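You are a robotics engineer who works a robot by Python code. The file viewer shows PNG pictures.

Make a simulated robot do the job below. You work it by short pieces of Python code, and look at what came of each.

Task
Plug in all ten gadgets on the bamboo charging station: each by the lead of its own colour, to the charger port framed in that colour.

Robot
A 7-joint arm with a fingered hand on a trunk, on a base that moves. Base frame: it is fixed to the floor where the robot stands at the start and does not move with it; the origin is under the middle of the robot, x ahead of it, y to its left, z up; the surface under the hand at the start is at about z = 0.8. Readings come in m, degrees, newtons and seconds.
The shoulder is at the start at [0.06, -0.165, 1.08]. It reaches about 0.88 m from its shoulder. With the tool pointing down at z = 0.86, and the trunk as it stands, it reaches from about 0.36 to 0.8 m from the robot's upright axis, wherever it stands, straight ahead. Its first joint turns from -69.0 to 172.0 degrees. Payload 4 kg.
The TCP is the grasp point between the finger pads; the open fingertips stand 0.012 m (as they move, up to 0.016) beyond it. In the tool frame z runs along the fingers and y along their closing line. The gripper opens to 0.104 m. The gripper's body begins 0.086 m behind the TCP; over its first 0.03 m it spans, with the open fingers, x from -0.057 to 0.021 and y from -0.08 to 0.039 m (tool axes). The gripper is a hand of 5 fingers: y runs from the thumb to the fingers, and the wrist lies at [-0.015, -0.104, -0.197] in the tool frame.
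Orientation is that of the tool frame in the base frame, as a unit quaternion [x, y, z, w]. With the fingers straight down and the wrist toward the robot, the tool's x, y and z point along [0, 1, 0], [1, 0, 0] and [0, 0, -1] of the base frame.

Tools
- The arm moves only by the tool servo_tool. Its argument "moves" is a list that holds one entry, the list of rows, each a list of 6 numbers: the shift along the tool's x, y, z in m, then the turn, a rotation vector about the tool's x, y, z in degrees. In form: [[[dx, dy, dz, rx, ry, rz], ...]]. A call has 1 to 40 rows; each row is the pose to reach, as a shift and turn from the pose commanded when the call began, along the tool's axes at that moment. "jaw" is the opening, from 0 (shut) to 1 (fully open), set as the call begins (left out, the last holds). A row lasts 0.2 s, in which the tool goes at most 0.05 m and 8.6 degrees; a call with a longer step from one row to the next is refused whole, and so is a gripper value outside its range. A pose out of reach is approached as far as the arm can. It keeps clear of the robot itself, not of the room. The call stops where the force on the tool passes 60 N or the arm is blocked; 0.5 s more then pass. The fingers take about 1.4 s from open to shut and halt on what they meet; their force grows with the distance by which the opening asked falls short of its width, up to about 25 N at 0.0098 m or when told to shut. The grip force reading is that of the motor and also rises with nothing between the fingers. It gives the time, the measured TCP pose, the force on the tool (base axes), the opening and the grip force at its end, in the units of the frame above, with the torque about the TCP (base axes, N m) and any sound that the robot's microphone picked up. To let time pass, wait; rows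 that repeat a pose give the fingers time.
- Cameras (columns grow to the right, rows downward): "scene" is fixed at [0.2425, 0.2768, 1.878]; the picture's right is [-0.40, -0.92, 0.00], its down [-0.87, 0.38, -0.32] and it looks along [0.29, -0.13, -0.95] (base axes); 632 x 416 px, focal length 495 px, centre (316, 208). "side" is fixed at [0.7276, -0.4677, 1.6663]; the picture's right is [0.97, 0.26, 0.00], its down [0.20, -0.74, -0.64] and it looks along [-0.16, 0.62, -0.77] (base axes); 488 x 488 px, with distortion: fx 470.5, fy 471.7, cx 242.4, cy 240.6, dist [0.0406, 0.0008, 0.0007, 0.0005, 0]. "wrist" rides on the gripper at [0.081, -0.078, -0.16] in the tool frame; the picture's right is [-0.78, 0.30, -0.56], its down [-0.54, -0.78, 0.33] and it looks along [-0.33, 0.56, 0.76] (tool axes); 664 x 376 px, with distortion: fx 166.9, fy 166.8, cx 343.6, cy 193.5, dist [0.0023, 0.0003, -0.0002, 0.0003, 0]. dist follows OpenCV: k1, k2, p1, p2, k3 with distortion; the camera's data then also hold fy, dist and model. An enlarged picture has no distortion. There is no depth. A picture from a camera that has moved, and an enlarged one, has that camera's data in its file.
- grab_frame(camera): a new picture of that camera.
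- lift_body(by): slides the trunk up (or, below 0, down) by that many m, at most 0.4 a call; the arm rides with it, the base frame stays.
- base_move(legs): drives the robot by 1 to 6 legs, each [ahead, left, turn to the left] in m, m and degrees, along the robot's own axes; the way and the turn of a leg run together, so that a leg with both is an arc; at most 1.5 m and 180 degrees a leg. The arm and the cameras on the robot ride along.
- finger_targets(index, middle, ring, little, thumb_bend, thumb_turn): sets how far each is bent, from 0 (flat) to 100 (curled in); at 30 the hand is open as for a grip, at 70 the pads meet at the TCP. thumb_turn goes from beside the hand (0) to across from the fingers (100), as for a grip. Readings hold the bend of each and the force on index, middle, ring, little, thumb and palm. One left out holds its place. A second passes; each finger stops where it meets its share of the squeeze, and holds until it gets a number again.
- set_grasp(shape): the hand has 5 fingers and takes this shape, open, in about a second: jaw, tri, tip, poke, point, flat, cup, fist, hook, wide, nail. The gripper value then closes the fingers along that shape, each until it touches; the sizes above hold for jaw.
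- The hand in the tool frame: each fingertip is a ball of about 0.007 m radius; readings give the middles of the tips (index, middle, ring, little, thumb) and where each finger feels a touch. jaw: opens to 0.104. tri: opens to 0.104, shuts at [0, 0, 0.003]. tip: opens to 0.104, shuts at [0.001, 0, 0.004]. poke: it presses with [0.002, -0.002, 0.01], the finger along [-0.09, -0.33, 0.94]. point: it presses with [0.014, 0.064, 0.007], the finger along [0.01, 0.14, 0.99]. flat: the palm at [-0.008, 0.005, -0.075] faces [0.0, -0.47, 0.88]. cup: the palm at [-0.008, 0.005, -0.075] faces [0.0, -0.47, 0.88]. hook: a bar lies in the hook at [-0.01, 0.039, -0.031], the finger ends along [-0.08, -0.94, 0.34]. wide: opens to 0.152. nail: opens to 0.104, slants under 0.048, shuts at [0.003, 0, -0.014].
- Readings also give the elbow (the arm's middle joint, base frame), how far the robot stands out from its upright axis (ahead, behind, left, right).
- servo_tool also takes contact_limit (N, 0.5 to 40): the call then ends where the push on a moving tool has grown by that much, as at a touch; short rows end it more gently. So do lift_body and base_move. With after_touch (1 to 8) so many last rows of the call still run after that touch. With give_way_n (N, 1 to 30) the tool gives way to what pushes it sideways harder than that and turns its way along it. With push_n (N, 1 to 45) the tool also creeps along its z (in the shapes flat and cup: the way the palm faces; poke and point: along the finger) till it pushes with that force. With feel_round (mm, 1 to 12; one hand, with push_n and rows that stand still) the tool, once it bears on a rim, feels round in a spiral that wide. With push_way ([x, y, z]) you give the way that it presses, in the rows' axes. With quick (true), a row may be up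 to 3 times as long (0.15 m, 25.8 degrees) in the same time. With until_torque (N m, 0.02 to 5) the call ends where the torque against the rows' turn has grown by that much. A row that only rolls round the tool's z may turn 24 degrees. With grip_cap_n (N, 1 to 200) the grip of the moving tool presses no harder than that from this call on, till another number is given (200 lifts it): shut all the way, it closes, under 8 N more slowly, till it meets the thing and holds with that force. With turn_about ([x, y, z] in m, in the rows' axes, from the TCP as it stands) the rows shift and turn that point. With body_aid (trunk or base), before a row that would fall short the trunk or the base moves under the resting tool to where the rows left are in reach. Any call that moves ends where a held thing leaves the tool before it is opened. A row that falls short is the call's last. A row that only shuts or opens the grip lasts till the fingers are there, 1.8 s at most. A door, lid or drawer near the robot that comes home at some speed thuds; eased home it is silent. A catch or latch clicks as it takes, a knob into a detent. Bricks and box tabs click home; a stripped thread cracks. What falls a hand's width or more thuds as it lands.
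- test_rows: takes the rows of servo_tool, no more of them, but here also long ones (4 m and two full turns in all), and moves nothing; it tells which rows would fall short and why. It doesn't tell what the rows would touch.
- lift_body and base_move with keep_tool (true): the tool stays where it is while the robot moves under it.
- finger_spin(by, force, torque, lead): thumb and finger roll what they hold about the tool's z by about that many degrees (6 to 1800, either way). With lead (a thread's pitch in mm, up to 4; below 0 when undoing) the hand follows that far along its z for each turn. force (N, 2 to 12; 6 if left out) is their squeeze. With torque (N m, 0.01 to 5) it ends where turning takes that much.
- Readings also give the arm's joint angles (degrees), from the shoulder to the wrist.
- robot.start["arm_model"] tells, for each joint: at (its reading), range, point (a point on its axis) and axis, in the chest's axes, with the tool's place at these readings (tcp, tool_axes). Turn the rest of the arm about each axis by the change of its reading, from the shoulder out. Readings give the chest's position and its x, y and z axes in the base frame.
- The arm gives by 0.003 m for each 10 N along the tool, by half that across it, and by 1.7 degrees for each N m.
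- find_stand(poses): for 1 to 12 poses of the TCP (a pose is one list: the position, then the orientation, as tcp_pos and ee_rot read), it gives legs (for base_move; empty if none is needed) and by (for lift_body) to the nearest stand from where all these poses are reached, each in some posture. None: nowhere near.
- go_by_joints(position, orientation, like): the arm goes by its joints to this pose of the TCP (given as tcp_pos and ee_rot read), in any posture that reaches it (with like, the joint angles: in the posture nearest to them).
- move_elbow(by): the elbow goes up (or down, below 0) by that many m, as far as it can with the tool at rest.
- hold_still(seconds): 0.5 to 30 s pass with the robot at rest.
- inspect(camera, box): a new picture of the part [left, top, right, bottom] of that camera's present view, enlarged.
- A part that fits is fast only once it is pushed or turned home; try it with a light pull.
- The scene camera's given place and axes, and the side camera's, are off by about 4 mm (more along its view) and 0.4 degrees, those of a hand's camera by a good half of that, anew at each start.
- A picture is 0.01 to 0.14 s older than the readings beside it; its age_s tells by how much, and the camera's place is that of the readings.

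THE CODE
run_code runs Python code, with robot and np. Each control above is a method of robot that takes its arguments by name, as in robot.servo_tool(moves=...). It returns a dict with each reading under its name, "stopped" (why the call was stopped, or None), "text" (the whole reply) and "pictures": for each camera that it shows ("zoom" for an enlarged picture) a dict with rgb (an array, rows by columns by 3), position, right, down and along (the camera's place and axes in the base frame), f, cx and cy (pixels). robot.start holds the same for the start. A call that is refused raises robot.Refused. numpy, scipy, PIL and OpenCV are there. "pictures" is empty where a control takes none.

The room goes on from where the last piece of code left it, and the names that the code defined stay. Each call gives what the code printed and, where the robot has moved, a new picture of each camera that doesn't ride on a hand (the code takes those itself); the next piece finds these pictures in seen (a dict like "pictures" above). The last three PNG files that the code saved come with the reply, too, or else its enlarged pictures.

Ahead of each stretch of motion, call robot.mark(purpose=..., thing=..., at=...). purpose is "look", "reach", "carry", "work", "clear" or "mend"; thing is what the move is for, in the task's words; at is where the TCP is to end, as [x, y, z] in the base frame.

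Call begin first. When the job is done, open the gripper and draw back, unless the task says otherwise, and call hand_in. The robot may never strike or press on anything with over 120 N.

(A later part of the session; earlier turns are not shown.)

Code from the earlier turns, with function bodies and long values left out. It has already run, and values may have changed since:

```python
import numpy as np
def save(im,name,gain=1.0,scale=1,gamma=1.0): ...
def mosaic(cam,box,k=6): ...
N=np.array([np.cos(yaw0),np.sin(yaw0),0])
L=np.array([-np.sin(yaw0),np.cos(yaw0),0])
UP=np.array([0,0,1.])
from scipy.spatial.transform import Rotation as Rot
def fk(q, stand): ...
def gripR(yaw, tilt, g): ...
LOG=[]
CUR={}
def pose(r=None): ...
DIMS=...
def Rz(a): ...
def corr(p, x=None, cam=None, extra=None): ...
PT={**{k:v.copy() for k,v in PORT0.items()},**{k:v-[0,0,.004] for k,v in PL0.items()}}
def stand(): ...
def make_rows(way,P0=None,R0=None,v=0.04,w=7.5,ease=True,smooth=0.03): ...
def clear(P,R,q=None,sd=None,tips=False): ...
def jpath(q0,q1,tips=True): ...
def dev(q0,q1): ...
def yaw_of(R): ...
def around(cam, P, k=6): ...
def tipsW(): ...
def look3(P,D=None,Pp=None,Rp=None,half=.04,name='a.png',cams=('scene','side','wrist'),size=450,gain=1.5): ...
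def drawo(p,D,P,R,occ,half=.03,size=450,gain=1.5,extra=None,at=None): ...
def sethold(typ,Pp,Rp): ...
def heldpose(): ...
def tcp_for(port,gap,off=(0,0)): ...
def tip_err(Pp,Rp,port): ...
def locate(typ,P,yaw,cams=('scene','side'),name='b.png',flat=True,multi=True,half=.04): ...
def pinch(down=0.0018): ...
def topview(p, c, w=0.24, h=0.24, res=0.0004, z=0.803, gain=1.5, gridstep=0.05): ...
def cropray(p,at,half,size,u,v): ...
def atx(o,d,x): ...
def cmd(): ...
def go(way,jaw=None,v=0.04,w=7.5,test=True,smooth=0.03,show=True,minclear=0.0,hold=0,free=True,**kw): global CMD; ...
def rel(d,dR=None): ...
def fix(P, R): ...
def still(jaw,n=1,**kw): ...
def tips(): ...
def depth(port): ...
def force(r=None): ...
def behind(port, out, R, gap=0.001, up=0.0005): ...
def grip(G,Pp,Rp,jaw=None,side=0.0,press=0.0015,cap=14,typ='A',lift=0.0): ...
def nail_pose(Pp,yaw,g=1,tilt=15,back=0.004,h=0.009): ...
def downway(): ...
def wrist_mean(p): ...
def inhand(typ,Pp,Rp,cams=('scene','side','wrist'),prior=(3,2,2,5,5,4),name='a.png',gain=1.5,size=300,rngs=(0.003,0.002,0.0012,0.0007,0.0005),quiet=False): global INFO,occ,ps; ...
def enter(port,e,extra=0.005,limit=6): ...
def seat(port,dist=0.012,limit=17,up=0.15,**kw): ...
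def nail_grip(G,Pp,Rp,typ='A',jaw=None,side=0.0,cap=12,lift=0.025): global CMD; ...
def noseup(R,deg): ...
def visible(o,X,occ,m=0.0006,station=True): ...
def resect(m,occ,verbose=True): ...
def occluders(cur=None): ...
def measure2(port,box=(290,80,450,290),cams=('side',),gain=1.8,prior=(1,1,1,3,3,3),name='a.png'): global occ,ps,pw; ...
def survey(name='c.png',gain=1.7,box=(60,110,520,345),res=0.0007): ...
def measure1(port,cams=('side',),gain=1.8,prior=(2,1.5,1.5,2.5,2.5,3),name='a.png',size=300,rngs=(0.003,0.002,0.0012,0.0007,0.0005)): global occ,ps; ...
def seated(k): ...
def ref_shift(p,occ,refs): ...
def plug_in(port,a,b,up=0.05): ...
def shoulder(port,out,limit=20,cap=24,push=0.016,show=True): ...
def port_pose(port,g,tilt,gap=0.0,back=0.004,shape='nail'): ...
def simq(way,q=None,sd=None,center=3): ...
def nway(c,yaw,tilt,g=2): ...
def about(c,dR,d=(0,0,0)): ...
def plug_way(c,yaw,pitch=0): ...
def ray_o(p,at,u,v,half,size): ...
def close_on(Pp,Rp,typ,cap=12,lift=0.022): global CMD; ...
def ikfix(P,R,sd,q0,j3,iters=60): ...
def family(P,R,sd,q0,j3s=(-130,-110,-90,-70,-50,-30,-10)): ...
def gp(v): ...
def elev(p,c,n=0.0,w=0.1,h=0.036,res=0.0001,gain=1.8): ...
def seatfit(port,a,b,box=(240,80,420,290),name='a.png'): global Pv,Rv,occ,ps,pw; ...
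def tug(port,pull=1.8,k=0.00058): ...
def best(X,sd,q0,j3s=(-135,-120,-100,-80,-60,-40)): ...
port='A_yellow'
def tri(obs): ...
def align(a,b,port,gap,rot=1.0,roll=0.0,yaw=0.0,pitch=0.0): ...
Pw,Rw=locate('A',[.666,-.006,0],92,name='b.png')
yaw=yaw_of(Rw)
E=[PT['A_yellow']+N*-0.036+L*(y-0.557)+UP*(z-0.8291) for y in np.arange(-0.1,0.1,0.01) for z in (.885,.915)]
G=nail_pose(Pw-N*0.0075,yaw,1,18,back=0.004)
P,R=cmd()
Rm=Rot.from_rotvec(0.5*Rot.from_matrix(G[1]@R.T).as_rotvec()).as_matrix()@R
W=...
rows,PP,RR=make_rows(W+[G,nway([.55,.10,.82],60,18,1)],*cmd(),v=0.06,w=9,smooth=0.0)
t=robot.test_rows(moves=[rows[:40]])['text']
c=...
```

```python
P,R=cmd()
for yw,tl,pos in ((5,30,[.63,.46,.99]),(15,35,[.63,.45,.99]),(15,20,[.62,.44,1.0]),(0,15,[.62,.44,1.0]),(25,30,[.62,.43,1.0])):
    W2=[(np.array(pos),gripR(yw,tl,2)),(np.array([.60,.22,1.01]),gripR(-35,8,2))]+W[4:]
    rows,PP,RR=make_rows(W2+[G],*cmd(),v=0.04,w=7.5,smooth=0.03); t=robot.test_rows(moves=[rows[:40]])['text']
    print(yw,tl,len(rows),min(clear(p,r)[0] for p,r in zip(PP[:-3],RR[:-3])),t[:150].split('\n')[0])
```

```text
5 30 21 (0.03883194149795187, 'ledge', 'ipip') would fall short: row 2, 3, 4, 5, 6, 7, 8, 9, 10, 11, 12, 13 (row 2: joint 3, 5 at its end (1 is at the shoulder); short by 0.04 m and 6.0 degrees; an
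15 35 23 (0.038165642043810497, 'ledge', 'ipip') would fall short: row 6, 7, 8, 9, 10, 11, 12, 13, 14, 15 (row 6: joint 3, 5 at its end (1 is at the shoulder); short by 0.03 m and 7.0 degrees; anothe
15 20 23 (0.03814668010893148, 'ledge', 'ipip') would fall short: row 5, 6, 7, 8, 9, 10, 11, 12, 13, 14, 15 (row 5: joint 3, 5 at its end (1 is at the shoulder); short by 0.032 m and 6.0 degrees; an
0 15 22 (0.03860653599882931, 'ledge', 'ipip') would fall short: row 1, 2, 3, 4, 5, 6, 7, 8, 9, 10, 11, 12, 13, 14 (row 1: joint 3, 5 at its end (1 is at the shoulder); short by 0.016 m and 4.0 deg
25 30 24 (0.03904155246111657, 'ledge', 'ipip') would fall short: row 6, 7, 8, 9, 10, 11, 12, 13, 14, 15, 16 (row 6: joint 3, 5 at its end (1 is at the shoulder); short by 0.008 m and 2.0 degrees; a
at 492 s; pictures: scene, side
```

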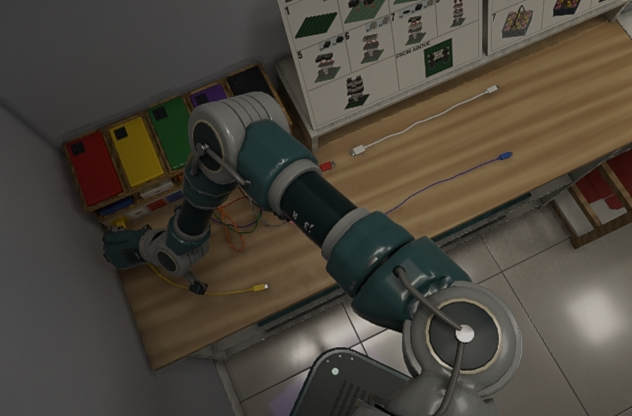

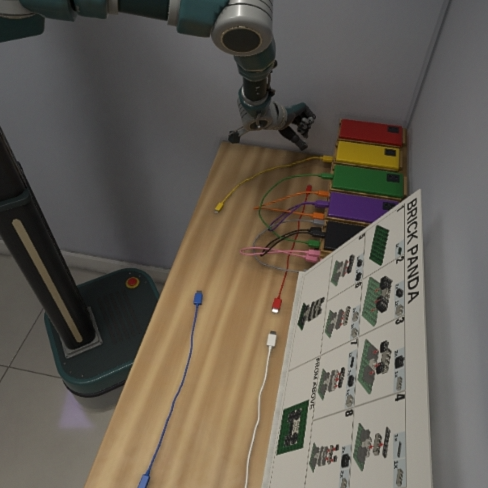

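```python
for yw,tl,pos,m in ((10,60,[.62,.44,.98],(-10,50,[.60,.22,1.01])),(20,60,[.62,.44,.98],(0,50,[.60,.22,1.01])),(15,55,[.63,.44,.98],(0,45,[.62,.22,1.01])),(25,55,[.62,.44,.98],(-5,35,[.62,.2,1.01]))):
    W2=[(np.array(pos),gripR(yw,tl,2)),(np.array(m[2]),gripR(m[0],m[1],2))]+W[4:]
    rows,PP,RR=make_rows(W2+[G],*cmd(),v=0.04,w=7.5,smooth=0.03); t=robot.test_rows(moves=[rows[:40]])['text']
    print(yw,tl,len(rows),min(clear(p,r)[0] for p,r in zip(PP[:-3],RR[:-3])),t[:150].split('\n')[0])
q0=np.array(CUR['joint angles'])
X=(G[0]-N*0.08+UP*0.12,G[1])
for f in family(*X,stand(),[35,85,-110,95,115,30,10],j3s=(-130,-110,-90,-70)):
    q=np.array(f[1],float); print(f,jpath(q0,q,tips=False),dev(q0,q)); 
print(np.round([fk(q0*(1-t)+q*t,stand())[0] for t in np.linspace(0,1,8)],2))
```

```text
10 60 27 (0.037606890793213596, 'ledge', 'ipip') every row is in reach
20 60 27 (0.039080957126147425, 'ledge', 'ipip') every row is in reach
15 55 27 (0.03853273460078552, 'ledge', 'ipip') every row is in reach
25 55 26 (0.03907089341321039, 'ledge', 'ipip') every row is in reach
(-130, [53, 99, -130, 98, 110, 28, 18], 17) (0.023, 'ledge', 'lknk', np.float64(0.69), array([0.62, 0.14, 0.85])) (np.float64(0.074), np.float64(0.063))
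(-110, [29, 97, -110, 98, 110, 32, 21], 37) (0.017, 'table', 'thb1', np.float64(0.48), array([0.59, 0.26, 0.81])) (np.float64(0.104), np.float64(0.095))
(-90, [7, 96, -90, 98, 111, 35, 23], 46) (-0.005, 'table', 'thb1', np.float64(0.45), array([0.55, 0.28, 0.78])) (np.float64(0.138), np.float64(0.117))
(-70, [-16, 97, -70, 98, 112, 37, 24], 46) (-0.025, 'table', 'thb1', np.float64(0.45), array([0.52, 0.26, 0.76])) (np.float64(0.171), np.float64(0.139))
[[ 0.64  0.53  0.9 ]
 [ 0.58  0.45  0.82]
 [ 0.54  0.37  0.78]
 [ 0.52  0.28  0.76]
 [ 0.52  0.18  0.77]
 [ 0.53  0.09  0.8 ]
 [ 0.55  0.02  0.86]
 [ 0.58 -0.01  0.91]]
at 492 s; pictures: scene, side
```

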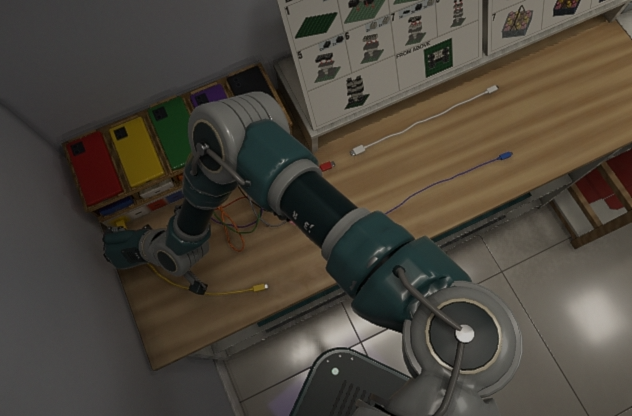

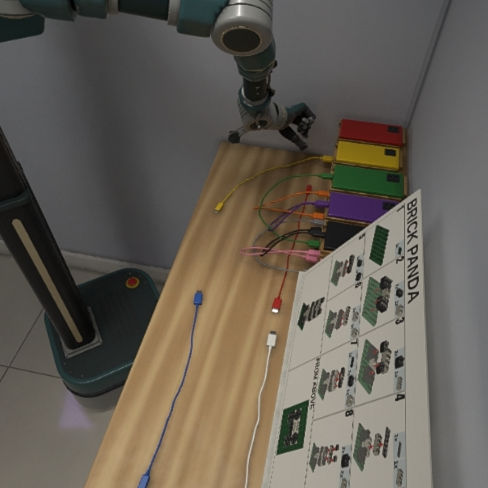

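```python
W2=[(np.array([.63,.44,.985]),gripR(15,55,2)),(np.array([.615,.22,1.01]),gripR(0,45,2))]+W[4:]
r=go(W2,jaw=0.35,v=0.04,minclear=-0.002); tips()
print((tipsW()[[0,4]]-Pw)@Rw*1e3)
c=np.array([.68,-.01,.87]); save(np.hstack([drawo(around(cam,c,k=4),None,c,None,None,half=.075,size=500,gain=1.4) for cam in ('scene','side')]),'a.png')
```

```text
t 497.8 stop None tcp [0.6407, -0.0076, 0.8266] F [-1.0, 0.0, 0.4] w 0.0361 gf 0.1 ff [0.0, 0.0, 0.1, 0.0, 0.1, 0.0] q [  40.   79. -123.   75.  107.   32.   35.]
   tips [0.0024, 0.0252, -0.0143] [0.0023, -0.0256, -0.0151] touch None
[[-2.6611 -0.5738 36.0254]
 [-3.021  50.1828 38.2447]]
at 498 s; pictures: scene, side, a.png
```

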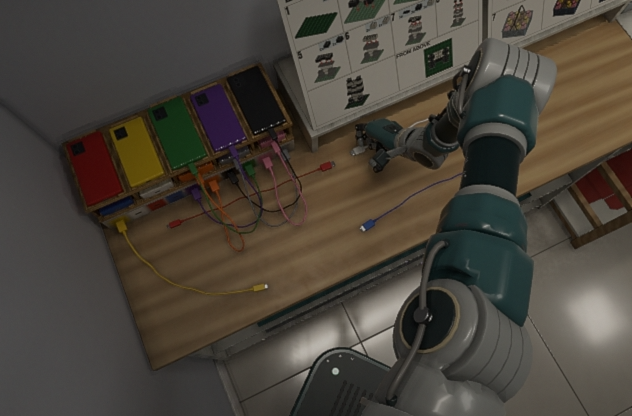

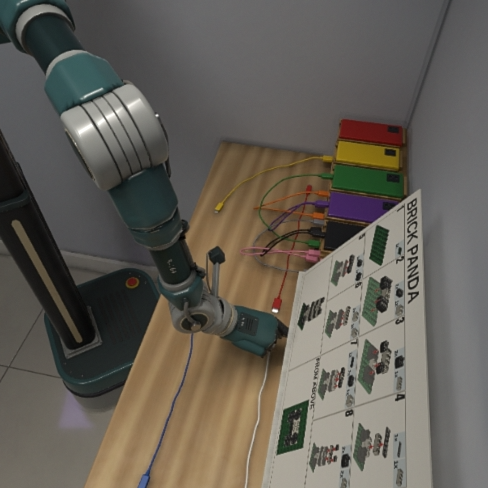

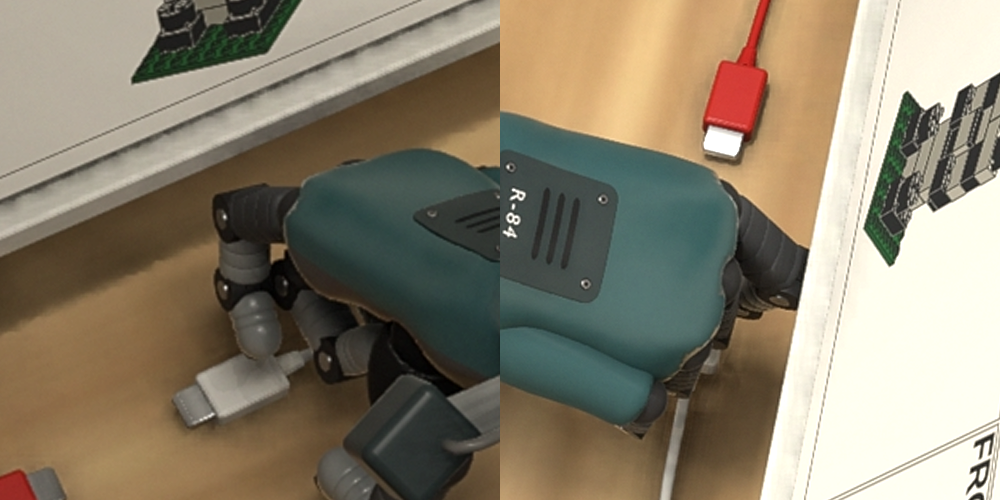

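```python
e=pose()[0]-cmd()[0]; T=G[0]-0.4*e*[1,1,0]-UP*(.0035+e[2])-Rz(yaw)[:,0]*0.001
r=go([(T+UP*.019-N*.003,G[1]),(T+UP*.011,G[1]),(T,G[1])],v=0.005,test=False,smooth=0,contact_limit=4,minclear=-0.005,free=False); tips()
print((tipsW()[[0,4]]-Pw)@Rw*1e3)
close_on(Pw,Rw,'A',lift=0)
a,b=inhand('A',*heldpose(),cams=('scene','wrist'),size=400,prior=(3,4,2,5,5,6)); print((tipsW()[[0,4]]-a)@b*1e3); sethold('A',a,b)
for pos,yw in (([.555,.09,.815],60),([.555,.07,.815],62),([.56,.05,.815],60)):
    go([rel(UP*.01-N*.012),plug_way(pos,yw)],test='only')
```

```text
t 500.6 stop stopped in row 10: the force on the tool changed by as much as was asked; the commanded pose now lies on the row's line, as far along as the tool got tcp [0.6575, -0.0075, 0.7936] F [-0.8, -0.4, 1.3] w 0.0365 gf 0.2 ff [0.1, 0.0, 0.1, 0.0, 1.1, 0.0] q [  36.   72. -123.   63.  103.   33.   44.]
   tips [0.0024, 0.0252, -0.0143] [0.0023, -0.0256, -0.0151] touch [None, [-0.0034, -0.0275, -0.0076]]
[[ -3.2935 -16.2934   2.5502]
 [ -3.6414  34.4662   4.7009]]
t 503.1 stop None tcp [0.6574, -0.0073, 0.7935] F [-1.0, 0.2, 4.4] w 0.0114 gf 11.6 ff [14.0, 0.0, 0.1, 0.0, 13.9, 0.1] q [  35.   71. -123.   63.  103.   33.   44.]
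   tips [0.0018, 0.0117, -0.0128] [0.0033, -0.0153, -0.0154] touch [[0.0004, 0.0068, -0.0098], [0.0009, -0.0101, -0.0107]]
held [ 0.6554 -0.0059  0.807 ] [95.4 -0.3 -0.5] good [0.72 0.89] [146, 122] sd [0.44 0.32 1.1  1.59 1.4  0.61] sh [-0.49 -0.05 -0.12] moved [ 0.5 -0.   1.4]
[[ -4.3074 -13.3403  -0.8562]
 [ -2.4907  13.5956   2.1716]]
(0.012401637339286132, 'ledge', 'iknk') 7 every row is in reach

(0.012138900237569158, 'ledge', 'iknk') 7 every row is in reach

(0.012280475567437292, 'ledge', 'iknk') 7 every row is in reach
at 503 s; pictures: scene, side, a.png
```

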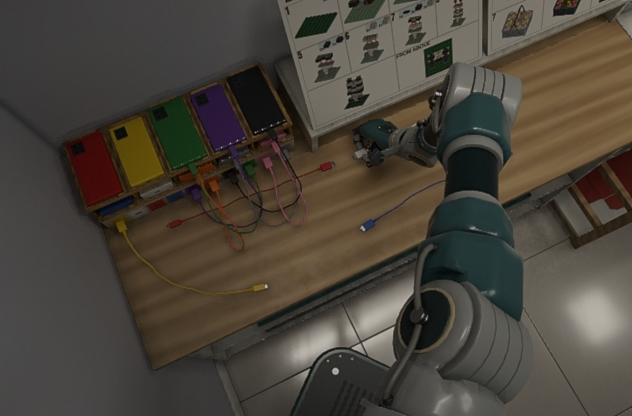

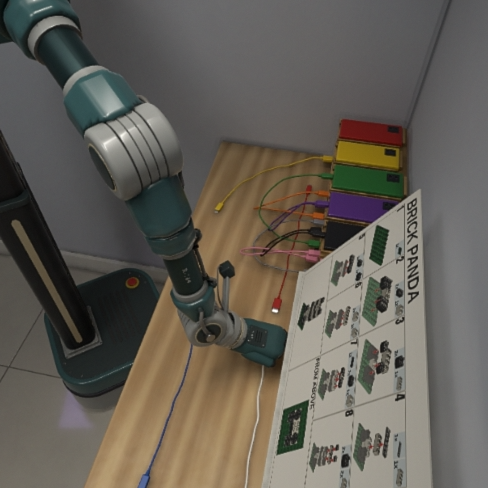

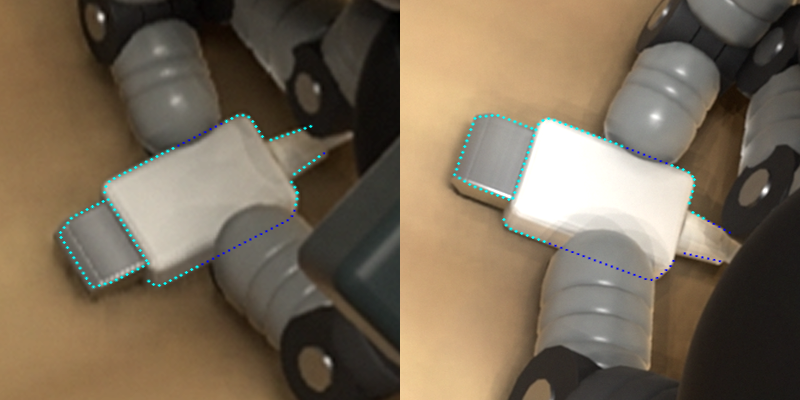

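```python
z0=a[2]
robot.mark(purpose='carry',thing='white lead, charger plug (out from the ledge, to take it anew)',at=[0.555,0.085,0.794])
r=go([rel(UP*.010-N*.012),plug_way([.575,.05,z0+.014],78),plug_way([.557,.085,z0+.006],58)],v=0.02,w=6)
r=go([plug_way([.557,.088,z0-.003],57)],v=0.003,contact_limit=3,test=False,minclear=-0.005,free=False)
r=still(0.25); P,R=cmd()
Pw,Rw=locate('A',heldpose()[0],57,cams=('scene','side'),name='a.png')
```

```text
t 508.9 stop None tcp [0.5579, 0.0816, 0.7989] F [0.5, -0.1, 0.5] w 0.0109 gf 4.6 ff [7.1, 0.1, 0.0, 0.0, 7.1, 0.1] q [-32.  12.  23.  97. -10. -41.  79.]
t 510.3 stop stopped in row 5: the force on the tool changed by as much as was asked; the commanded pose now lies on the row's line, as far along as the tool got tcp [0.5586, 0.0839, 0.7947] F [0.1, -0.5, 0.3] w 0.0117 gf 7.4 ff [8.9, 0.0, 0.0, 0.1, 9.1, 0.1] q [-32.  13.  21.  96. -12. -41.  84.]
t 511.9 stop None tcp [0.5584, 0.0836, 0.7946] F [0.1, 0.0, 0.6] w 0.0263 gf 0.1 ff [0.6, 0.0, 0.1, 0.1, 0.1, 0.1] q [-32.  13.  21.  96. -12. -41.  84.]
plug [0.5586 0.0897 0.8047] [73.2 -1.  -0.4] [0.7 0.5] [131, 20]
at 512 s; pictures: scene, side, a.png
```

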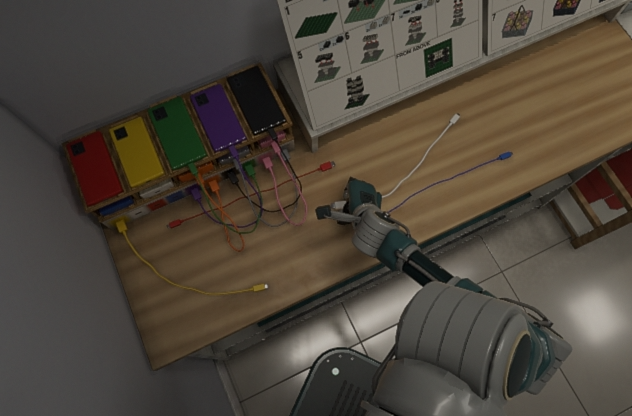

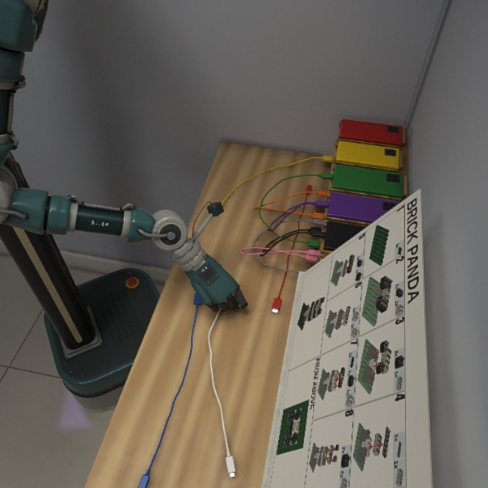

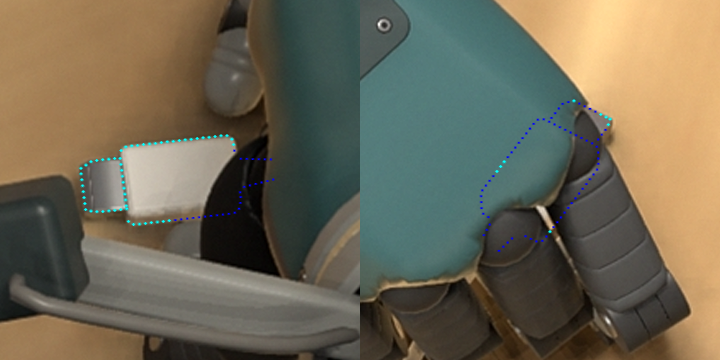

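```python
for yw in (65,73,80): print(yw,clear(*nail_pose(Pw,yw,2,51.5,back=.008))[:3])
c=Pw.copy(); P,R=cmd()
W=[(P+UP*0.03,R)]+[nway(c+[dx,dy,dz],yw,tl) for yw,tl,dx,dy,dz in ((-80,0,0,-.005,.05),(-30,20,-.005,-.01,.055),(20,38,-.008,-.012,.05))]+[nway(c+[-.005,-.01,.035],70,51)]
G=nail_pose(Pw,72,2,51.5,back=.008)
q=simq(W+[G]); rows,PP,RR=make_rows(W+[G],*cmd(),v=0.04,w=8,smooth=0.03); print(len(rows),robot.test_rows(moves=[rows[:40]])['text'][:300])
```

```text
65 [(0.00679036268008105, 'table', 'thb1'), (0.039694556314601656, 'ledge', 'wrist'), (0.05134261950204179, 'poster', 'wrist')]
73 [(0.00679036268008105, 'table', 'thb1'), (0.01660525780528596, 'ledge', 'wrist'), (0.030520782552631687, 'poster', 'wrist')]
80 [(-0.002488163117483927, 'ledge', 'wrist'), (0.00679036268008105, 'table', 'thb1'), (0.013016992946122949, 'poster', 'wrist')]
   5 [0.56 0.08 0.84] [-41.  33.  13. 102.   3. -38.  64.] 0.0
   11 [0.56 0.08 0.84] [-48.  51.   5. 101.   0. -22.  45.] 0.0
   17 [0.56 0.08 0.85] [-51.  55.   4.  95. -17.   5.  28.] 0.0
   23 [0.56 0.08 0.84] [-41.  54.   2.  76. -32.  44.   4.] 0.0
   29 [0.56 0.09 0.81] [ -5.  51. -18.  37. -50.  86. -25.] 0.0
   30 [0.56 0.09 0.8 ] [  0.  48. -21.  30. -52.  89. -28.] 0.0
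  worst (0.007, 'table', 'thb1', 30)
29 every row is in reach
fingertips at the last pose, as now bent (base frame): [[0.537, 0.09, 0.807], [0.554, 0.063, 0.838], [0.558, 0.066, 0.855], [0.558, 0.067, 0.87], [0.576, 0.076, 0.809]]
at 512 s; pictures: scene, side
```

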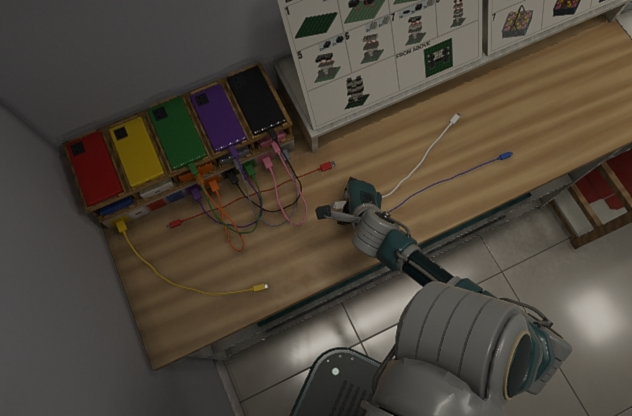

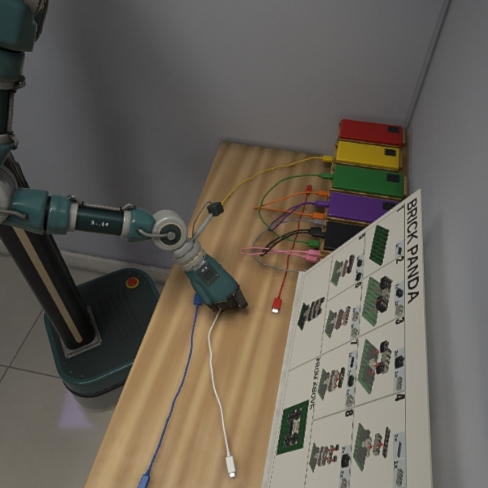

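```python
robot.mark(purpose='reach',thing='white lead, charger plug',at=list(G[0]))
r=go(W,v=0.03,w=8); tips()
Pw,Rw=locate('A',Pw,73,cams=('scene','side'),name='b.png'); yaw=yaw_of(Rw)
print((tipsW()[[0,4]]-Pw)@Rw*1e3); print(clear(*nail_pose(Pw,yaw,2,51.5,back=.008))[:3])
look3(Pw,DIMS['A'],Pw,Rw,half=.04,size=400,cams=('wrist',))
```

```text
t 518.5 stop None tcp [0.5586, 0.0925, 0.8304] F [0.1, -0.1, 0.2] w 0.0258 gf 0.1 ff [0.1, 0.1, 0.0, 0.1, 0.1, 0.0] q [-14.  53. -11.  49. -49.  82. -19.]
   tips [0.0015, 0.0206, -0.0126] [0.0025, -0.0213, -0.0156] touch None
plug [0.5587 0.0899 0.8048] [73.8 -0.2 -0.5] [0.73] [115]
[[ -7.075   21.8172  32.453 ]
 [-12.7016 -19.8117  33.446 ]]
[(0.00679036268008105, 'table', 'thb1'), (0.01420082167549637, 'ledge', 'wrist'), (0.028335462523153165, 'poster', 'wrist')]
at 519 s; pictures: scene, side, b.png, a.png
```

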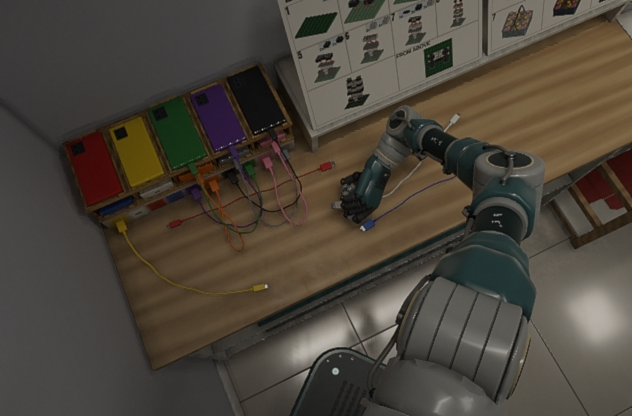

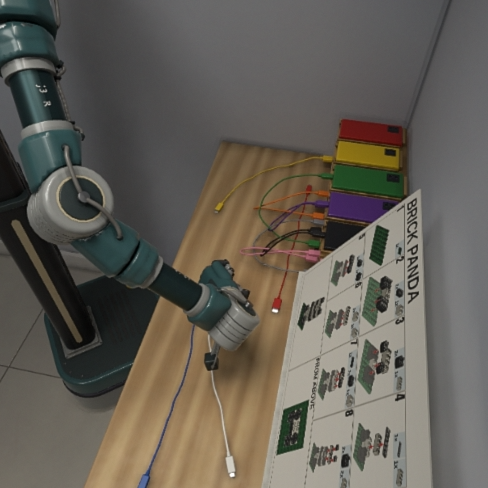

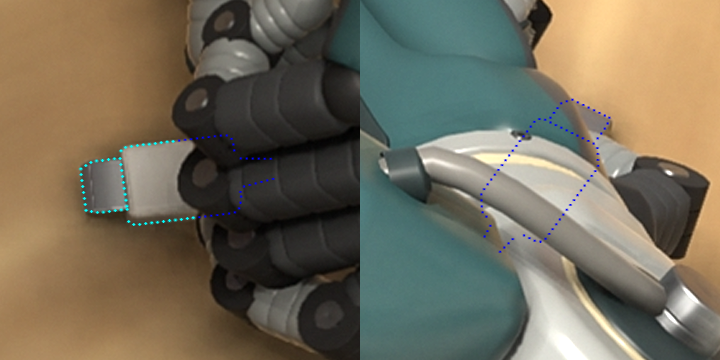

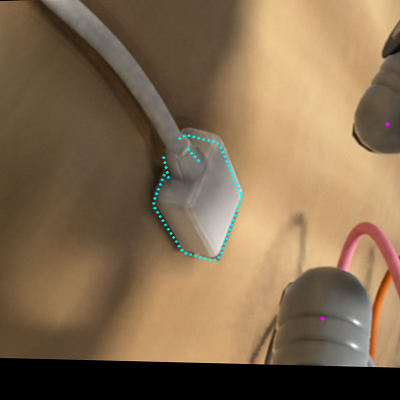

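```python
G=nail_pose(Pw,yaw+1,2,51.5,back=.0075)
nail_grip(G,Pw,Rw,'A',side=0.0008)
a,b=inhand('A',*heldpose(),cams=('scene','wrist'),size=400); print((tipsW()[[0,4]]-a)@b*1e3)
```

```text
t 521.2 stop stopped in row 10: the force on the tool changed by as much as was asked; the commanded pose now lies on the row's line, as far along as the tool got tcp [0.5593, 0.0972, 0.8021] F [-0.8, -0.5, 1.9] w 0.0259 gf 0.1 ff [1.0, 0.1, 0.0, 0.0, 1.0, 0.0] q [  0.  48. -18.  30. -56.  91. -28.]
   off [-0.8  2.   0.6]
   z 0.6 [-0.1, 0.1, 2.6] [0.4, 0.1, 0.1, 0.0, 2.6, 0.0]
t 522.8 stop None tcp [0.5574, 0.0945, 0.8019] F [-2.5, 1.5, 5.3] w 0.0127 gf 10.7 ff [6.8, 0.0, 0.1, 0.0, 2.1, 0.0] q [  0.  48. -18.  30. -56.  91. -28.]
   tips [0.0031, 0.0129, -0.0113] [0.0016, -0.0163, -0.0142] touch [[0.005, 0.0098, -0.0067], [0.0028, -0.0099, -0.0138]]
t 524.2 stop None tcp [0.5599, 0.0957, 0.8249] F [0.3, -0.5, -0.3] w 0.0114 gf 5.6 ff [6.0, 0.0, 0.0, 0.0, 5.9, 0.0] q [ -7.  52. -15.  42. -53.  87. -23.]
   tips [0.0045, 0.0135, -0.0123] [0.0042, -0.0156, -0.0149] touch [[0.0026, 0.0082, -0.0122], [0.0022, -0.0088, -0.0133]]
held [0.5577 0.0901 0.8285] [72.6  1.  -1.7] good [0.87 0.85] [98, 54] sd [0.3  0.17 0.85 1.64 0.68 0.74] sh [-0.22 -0.07  0.11] moved [-2.   2.3  0.2]
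[[ -6.9049  12.5638   1.08  ]
 [ -7.5994 -16.6294   2.0475]]
at 524 s; pictures: scene, side, a.png
```

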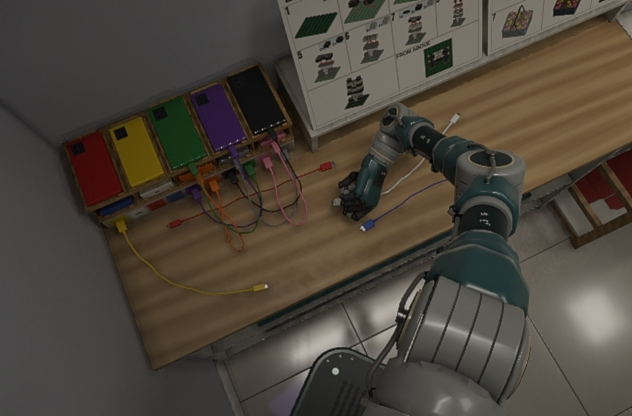

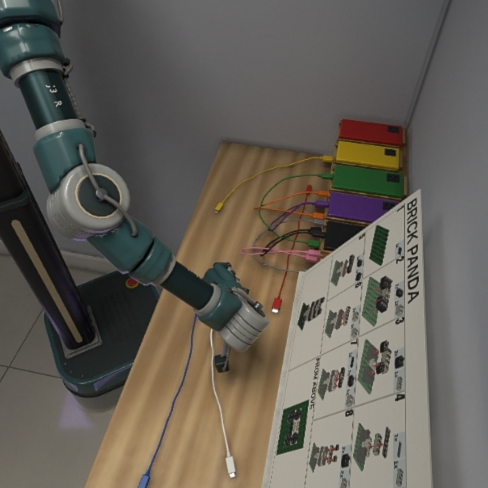

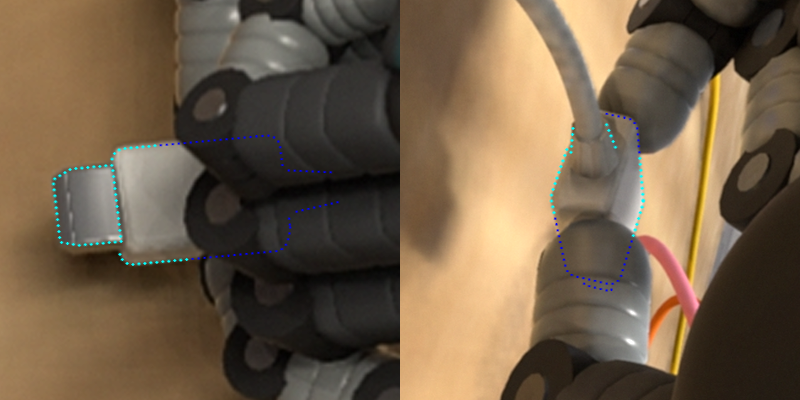

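```python
sethold('A',a,b); port='A_white'
W=[plug_way([.545,.105,.92],76),plug_way([.51,.16,1.05],85),plug_way([.475,.27,1.08],88),plug_way([.465,.40,1.08],85)]
W2=[plug_way([.495,.465,1.0],62),plug_way([.555,.495,.92],32),plug_way([.625,.508,.855],6),tcp_for(port,0.018)]
q=simq(W); simq(W2,q=q); go(W+W2,test='only',v=.04)
robot.mark(purpose='carry',thing='white lead, charger plug',at=list(tcp_for(port,0.0)[0]))
r=go(W,jaw=0,grip_cap_n=22,v=0.022); tips()
c=np.array([.49,.25,.86]); pp=[around(cam,c,k=3) for cam in ('scene','side')]
save(np.hstack([drawo(p,None,c,None,None,half=.14,size=500,gain=1.5) for p in pp]),'a.png')
```

```text
5 [0.52 0.16 1.03] [-58.  75.  25.  93. -38.  77.  -3.] 0.0
   11 [0.47 0.37 1.08] [  5.  67. -23. 111. -56.  63.  35.] 0.0
   13 [0.47 0.41 1.08] [ 13.  62. -28. 110. -62.  63.  41.] 0.0
  worst (0.034, 'ledge', 'wrist', 0)
   5 [0.53 0.49 0.95] [ 12.  47. -40.  99. -96.  25.  72.] 0.0
   11 [0.64 0.51 0.84] [   9.    6.   -6.   69. -152.   18.   95.] 0.0
   13 [0.68 0.51 0.83] [  16.    6.   -4.   57. -144.   14.   86.] 0.0
  worst (0.03, 'table', 'thb1', 13)
(0.030197702531099886, 'table', 'thb1') 26 every row is in reach

t 529.6 stop None tcp [0.4645, 0.4083, 1.0736] F [-0.8, 0.1, -0.1] w 0.0099 gf 10.1 ff [11.1, 0.0, 0.1, 0.0, 11.0, 0.0] q [ 11.  60. -26. 110. -64.  64.  42.]
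   tips [0.003, 0.0123, -0.0129] [0.0035, -0.0143, -0.0142] touch [[0.0006, 0.0072, -0.0099], [0.0011, -0.0103, -0.0104]]
at 530 s; pictures: scene, side, a.png
```

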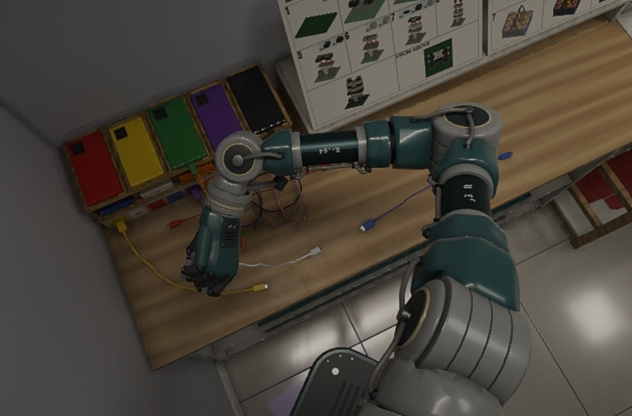

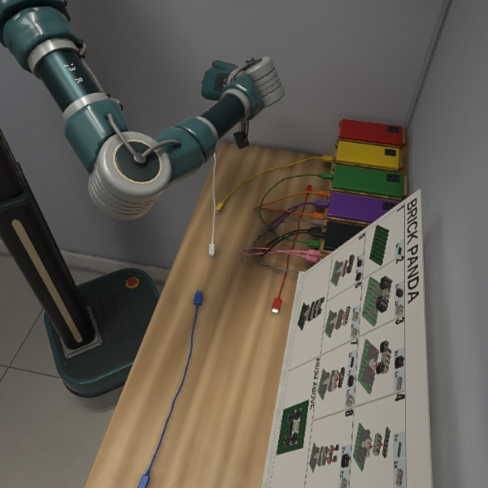

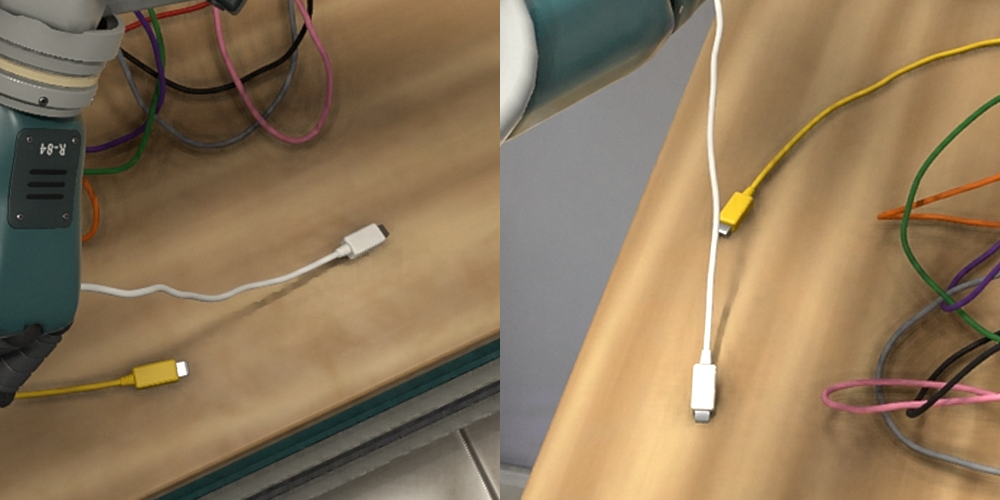

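```python
W2=[plug_way([.47,.465,1.08],80),plug_way([.51,.495,1.0],55),plug_way([.565,.505,.92],28),plug_way([.628,.509,.855],6),tcp_for(port,0.018)]
r=go(W2,v=0.02,w=6); tips()
BOXL=(285,175,395,374)
a,b=measure2(port,box=BOXL,prior=(1.5,1.5,1.5,4,6,4)); print(clear(*tcp_for(port,-0.0085))[:3]); survey();
```

```text
t 534.3 stop None tcp [0.678, 0.5114, 0.8267] F [-1.1, 0.0, -0.1] w 0.0098 gf 10.1 ff [11.0, 0.0, 0.0, 0.1, 11.2, 0.0] q [  15.    9.  -10.   58. -152.   12.  100.]
   tips [0.003, 0.0123, -0.0129] [0.0023, -0.0146, -0.0155] touch [[0.0026, 0.0085, -0.0102], [0.0016, -0.0093, -0.0108]]
resect [-1.13  0.99 -0.12 -0.74  0.83  1.04] edges 124 good 0.9 ports 3
read [-17.78  -0.08   1.29] pred [-17.65   0.11   0.86] fit [-17.75  -1.62   0.46] [1.4 2.8 6.5] [0.7  0.79] [56, 125]
[(0.0013303837787642762, 'station', 'lit1'), (0.03524062301982112, 'table', 'ipip'), (0.048304722568801736, 'wall', 'lknk')]
at 534 s; pictures: scene, side, a.png, c.png
```

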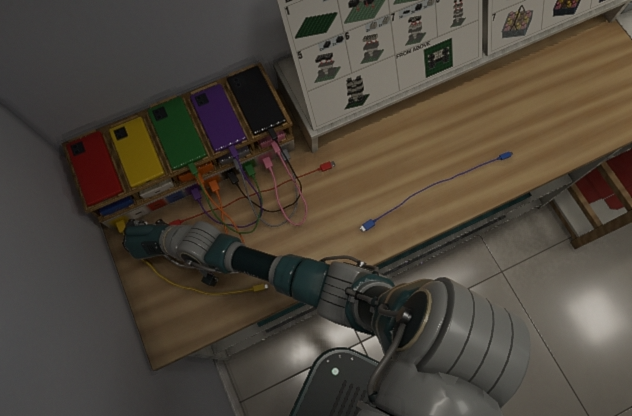

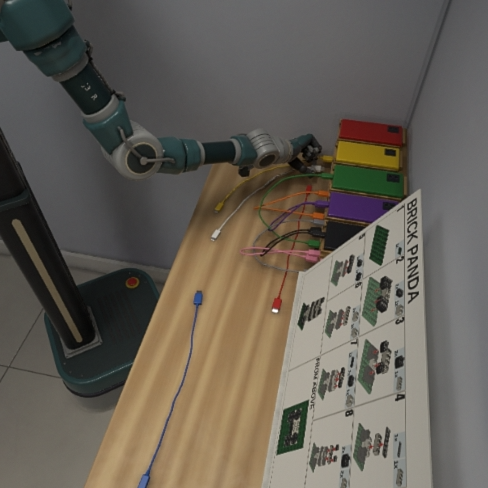

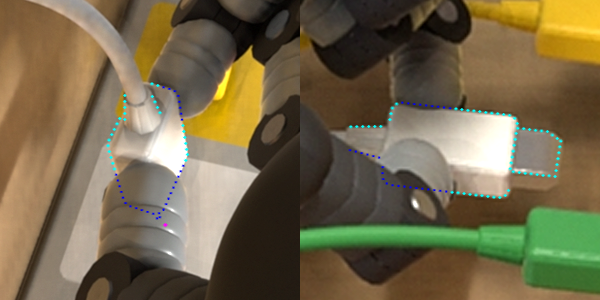

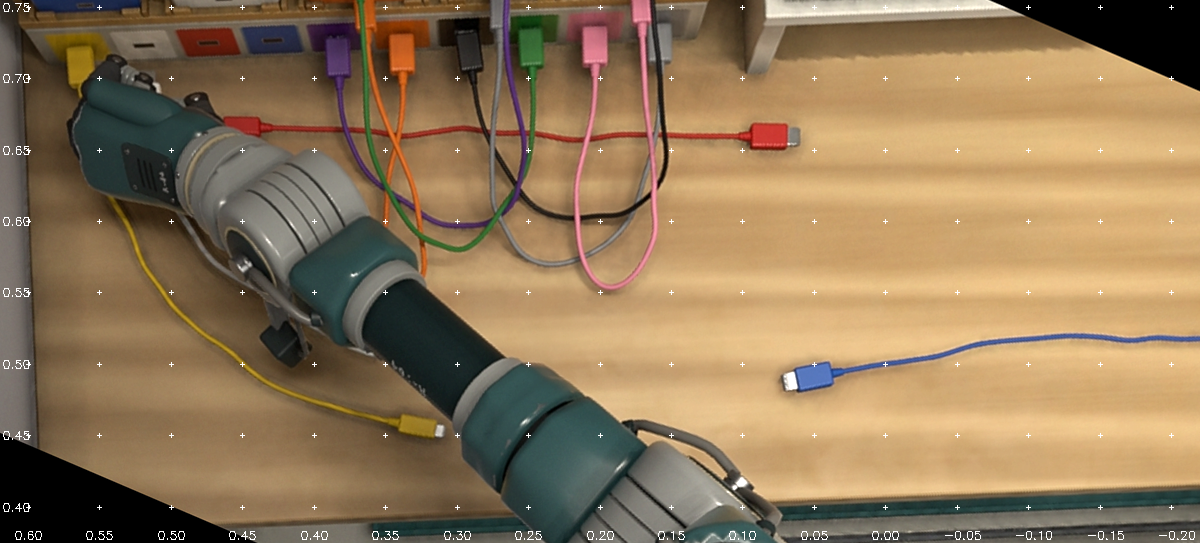

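```python
robot.mark(purpose='work',thing='white charger plug into the white port',at=list(tcp_for(port,-0.0085)[0]))
r=go([align(a,b,port,0.004,rot=0.8,roll=3.5,yaw=2,pitch=0)],v=0.004,w=2,test=False,free=False,minclear=-.005); print(force())
a,b=measure2(port,box=BOXL); print(clear(*fix(pose()[0]+N*.0125,pose()[1]))[:3])
look3(a+L*.015+UP*.01,half=.045,size=450,cams=('side','scene'),gain=1.7,name='b.png')
```

```text
t 535.6 stop None tcp [0.6915, 0.513, 0.8261] F [0.1, 0.5, 0.8] w 0.0098 gf 9.7 ff [11.1, 0.0, 0.1, 0.1, 11.1, 0.1] q [  20.   14.  -17.   56. -149.   15.  104.]
[0.1 0.5 0.8]
resect [-0.65  0.46  0.1  -0.53  0.18 -1.07] edges 117 good 0.94 ports 3
read [-4.17  0.02 -0.26] pred [-3.68  0.42  0.23] fit [-3.39  0.66  0.16] [3.7 0.9 4.2] [0.75 0.84] [53, 124]
[(0.002448004778807387, 'station', 'lit1'), (0.032665187942208414, 'table', 'thb1'), (0.051169134955782514, 'wall', 'ipip')]
at 536 s; pictures: scene, side, a.png, b.png
```

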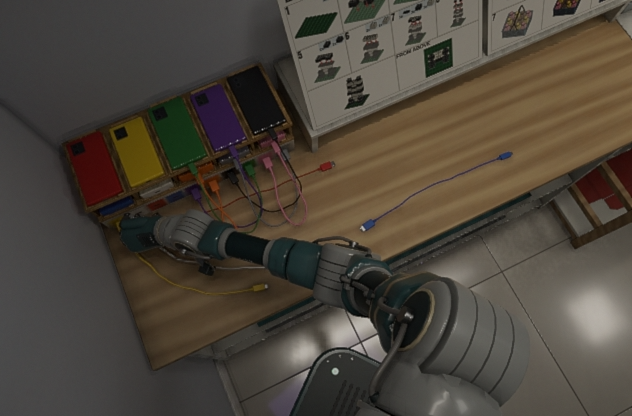

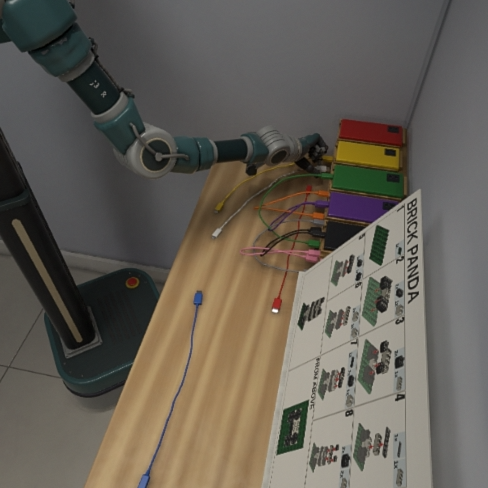

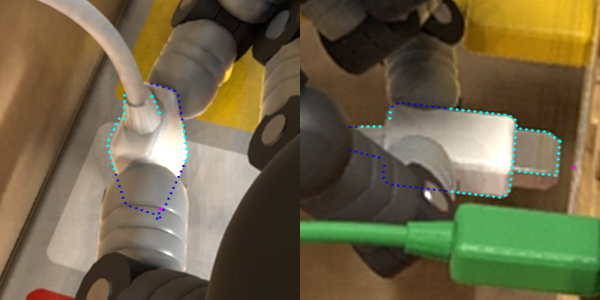

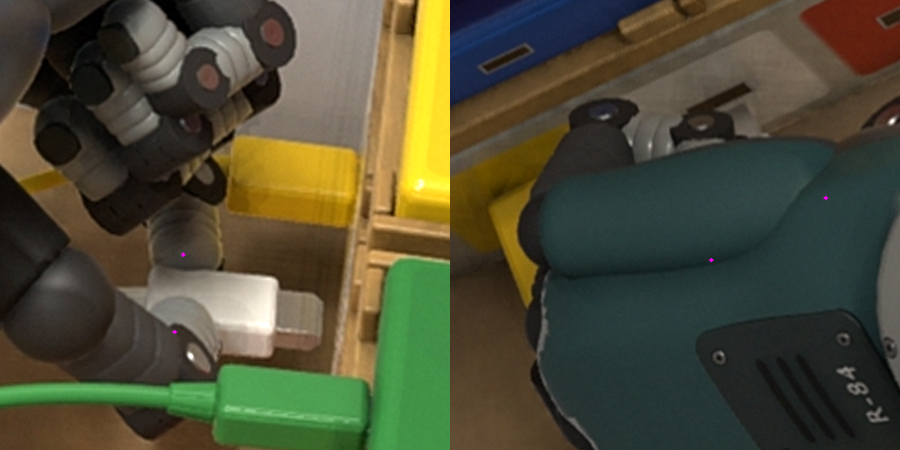

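```python
e=tip_err(a,b,port); sethold('A',a,b)
d=enter(port,e,extra=0.005,limit=5); ok='snap' in str(CUR.get('heard')); tips(); print(CUR['torque'])
if not ok and d[0]>2.2:
    ok=seat(port,dist=0.012,limit=15,jaw=0,grip_cap_n=200,up=0.05)
print(ok,CUR['finger forces'],CUR['torque'])
look3(PT[port]-N*.016+L*.012,half=.04,size=450,cams=('side','wrist'),gain=1.6)
```

```text
t 537.4 stop None tcp [0.6989, 0.5123, 0.8262] F [-2.4, -1.8, -0.3] w 0.0095 gf 22.2 ff [15.4, 0.0, 0.0, 0.0, 16.8, 0.0] q [  21.   14.  -19.   54. -146.   14.  103.]
   depth [ 3.98 -0.37  0.23] F [-2.5 -1.7 -0.3]
   tips [0.0054, 0.0122, -0.0128] [0.0023, -0.0146, -0.0155] touch [[0.0031, 0.0079, -0.0101], [0.001, -0.0094, -0.0111]]
[0.02, -0.01, -0.05]
t 539.7 stop None tcp [0.7058, 0.5141, 0.8263] F [-13.7, -0.1, 1.7] w 0.0101 gf 24.7 ff [31.1, 0.0, 0.0, 0.0, 27.0, 0.0] q [  23.   16.  -22.   51. -142.   13.  102.]
  HEARD snap
   depth [10.96  1.25  0.29] F [-13.7   0.5   1.7]
   tips [0.0035, 0.0117, -0.0135] [0.0047, -0.0146, -0.0152] touch [[0.001, 0.0069, -0.0094], [0.0009, -0.0102, -0.0092]]
True [31.1, 0.0, 0.0, 0.0, 27.0, 0.0] [-0.01, -0.02, 0.0]
at 540 s; pictures: scene, side, a.png
```

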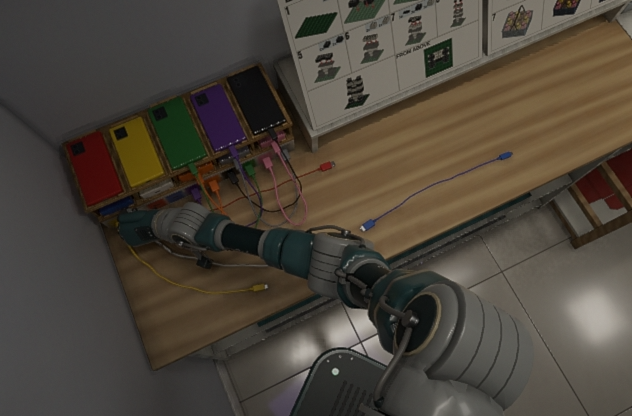

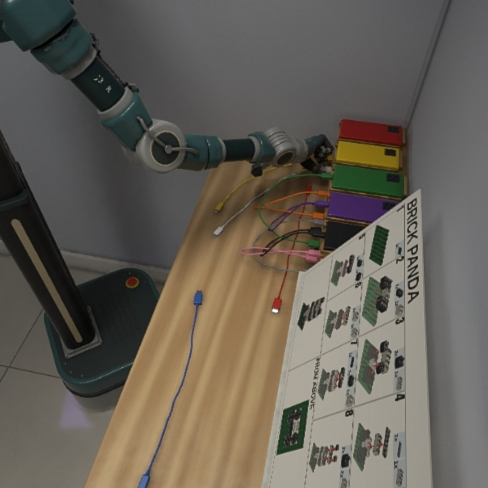

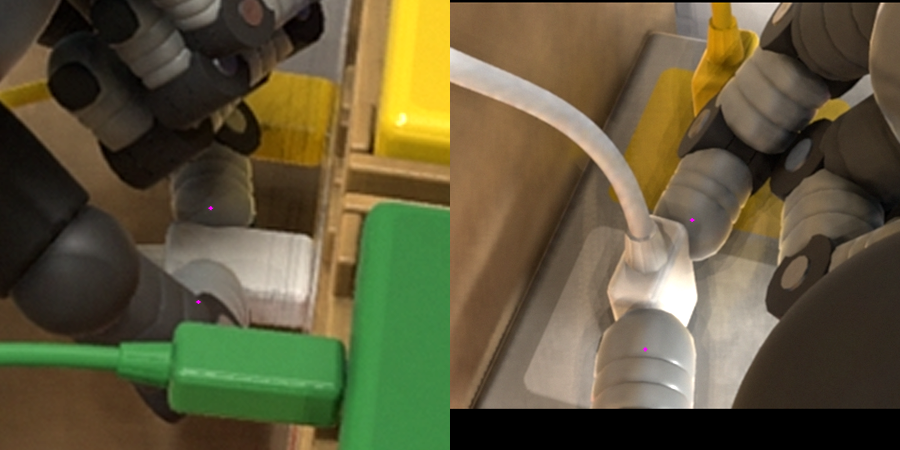

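```python
print(tug(port))
Pr,Rr=locate('A',[.658,.082,0],-90,name='b.png'); yaw=yaw_of(Rr)
p2=around('side',np.array([.66,.28,.81]),k=3); p1=corr(mosaic('scene',[165,150,345,235],5))
save(np.vstack([topview(p1,[0.65,0.27],0.46,0.14,0.0004,z=0.803,gain=1.8),topview(p2,[0.65,0.27],0.46,0.14,0.0004,z=0.803,gain=1.4)]),'a.png')
```

```text
t 541.0 stop None tcp [0.7053, 0.5127, 0.8264] F [1.5, 1.6, -0.7] w 0.0096 gf 24.8 ff [22.8, 0.0, 0.0, 0.0, 19.8, 0.0] q [  22.   15.  -19.   53. -145.   14.  102.]
   pull [ 1.6  1.5 -0.7] [-0.6 -1.4  0.1]
None
plug [0.6587 0.0821 0.8047] [-91.   -0.7  -0.5] [0.95 0.94] [191, 180]
at 541 s; pictures: scene, side, b.png, a.png
```

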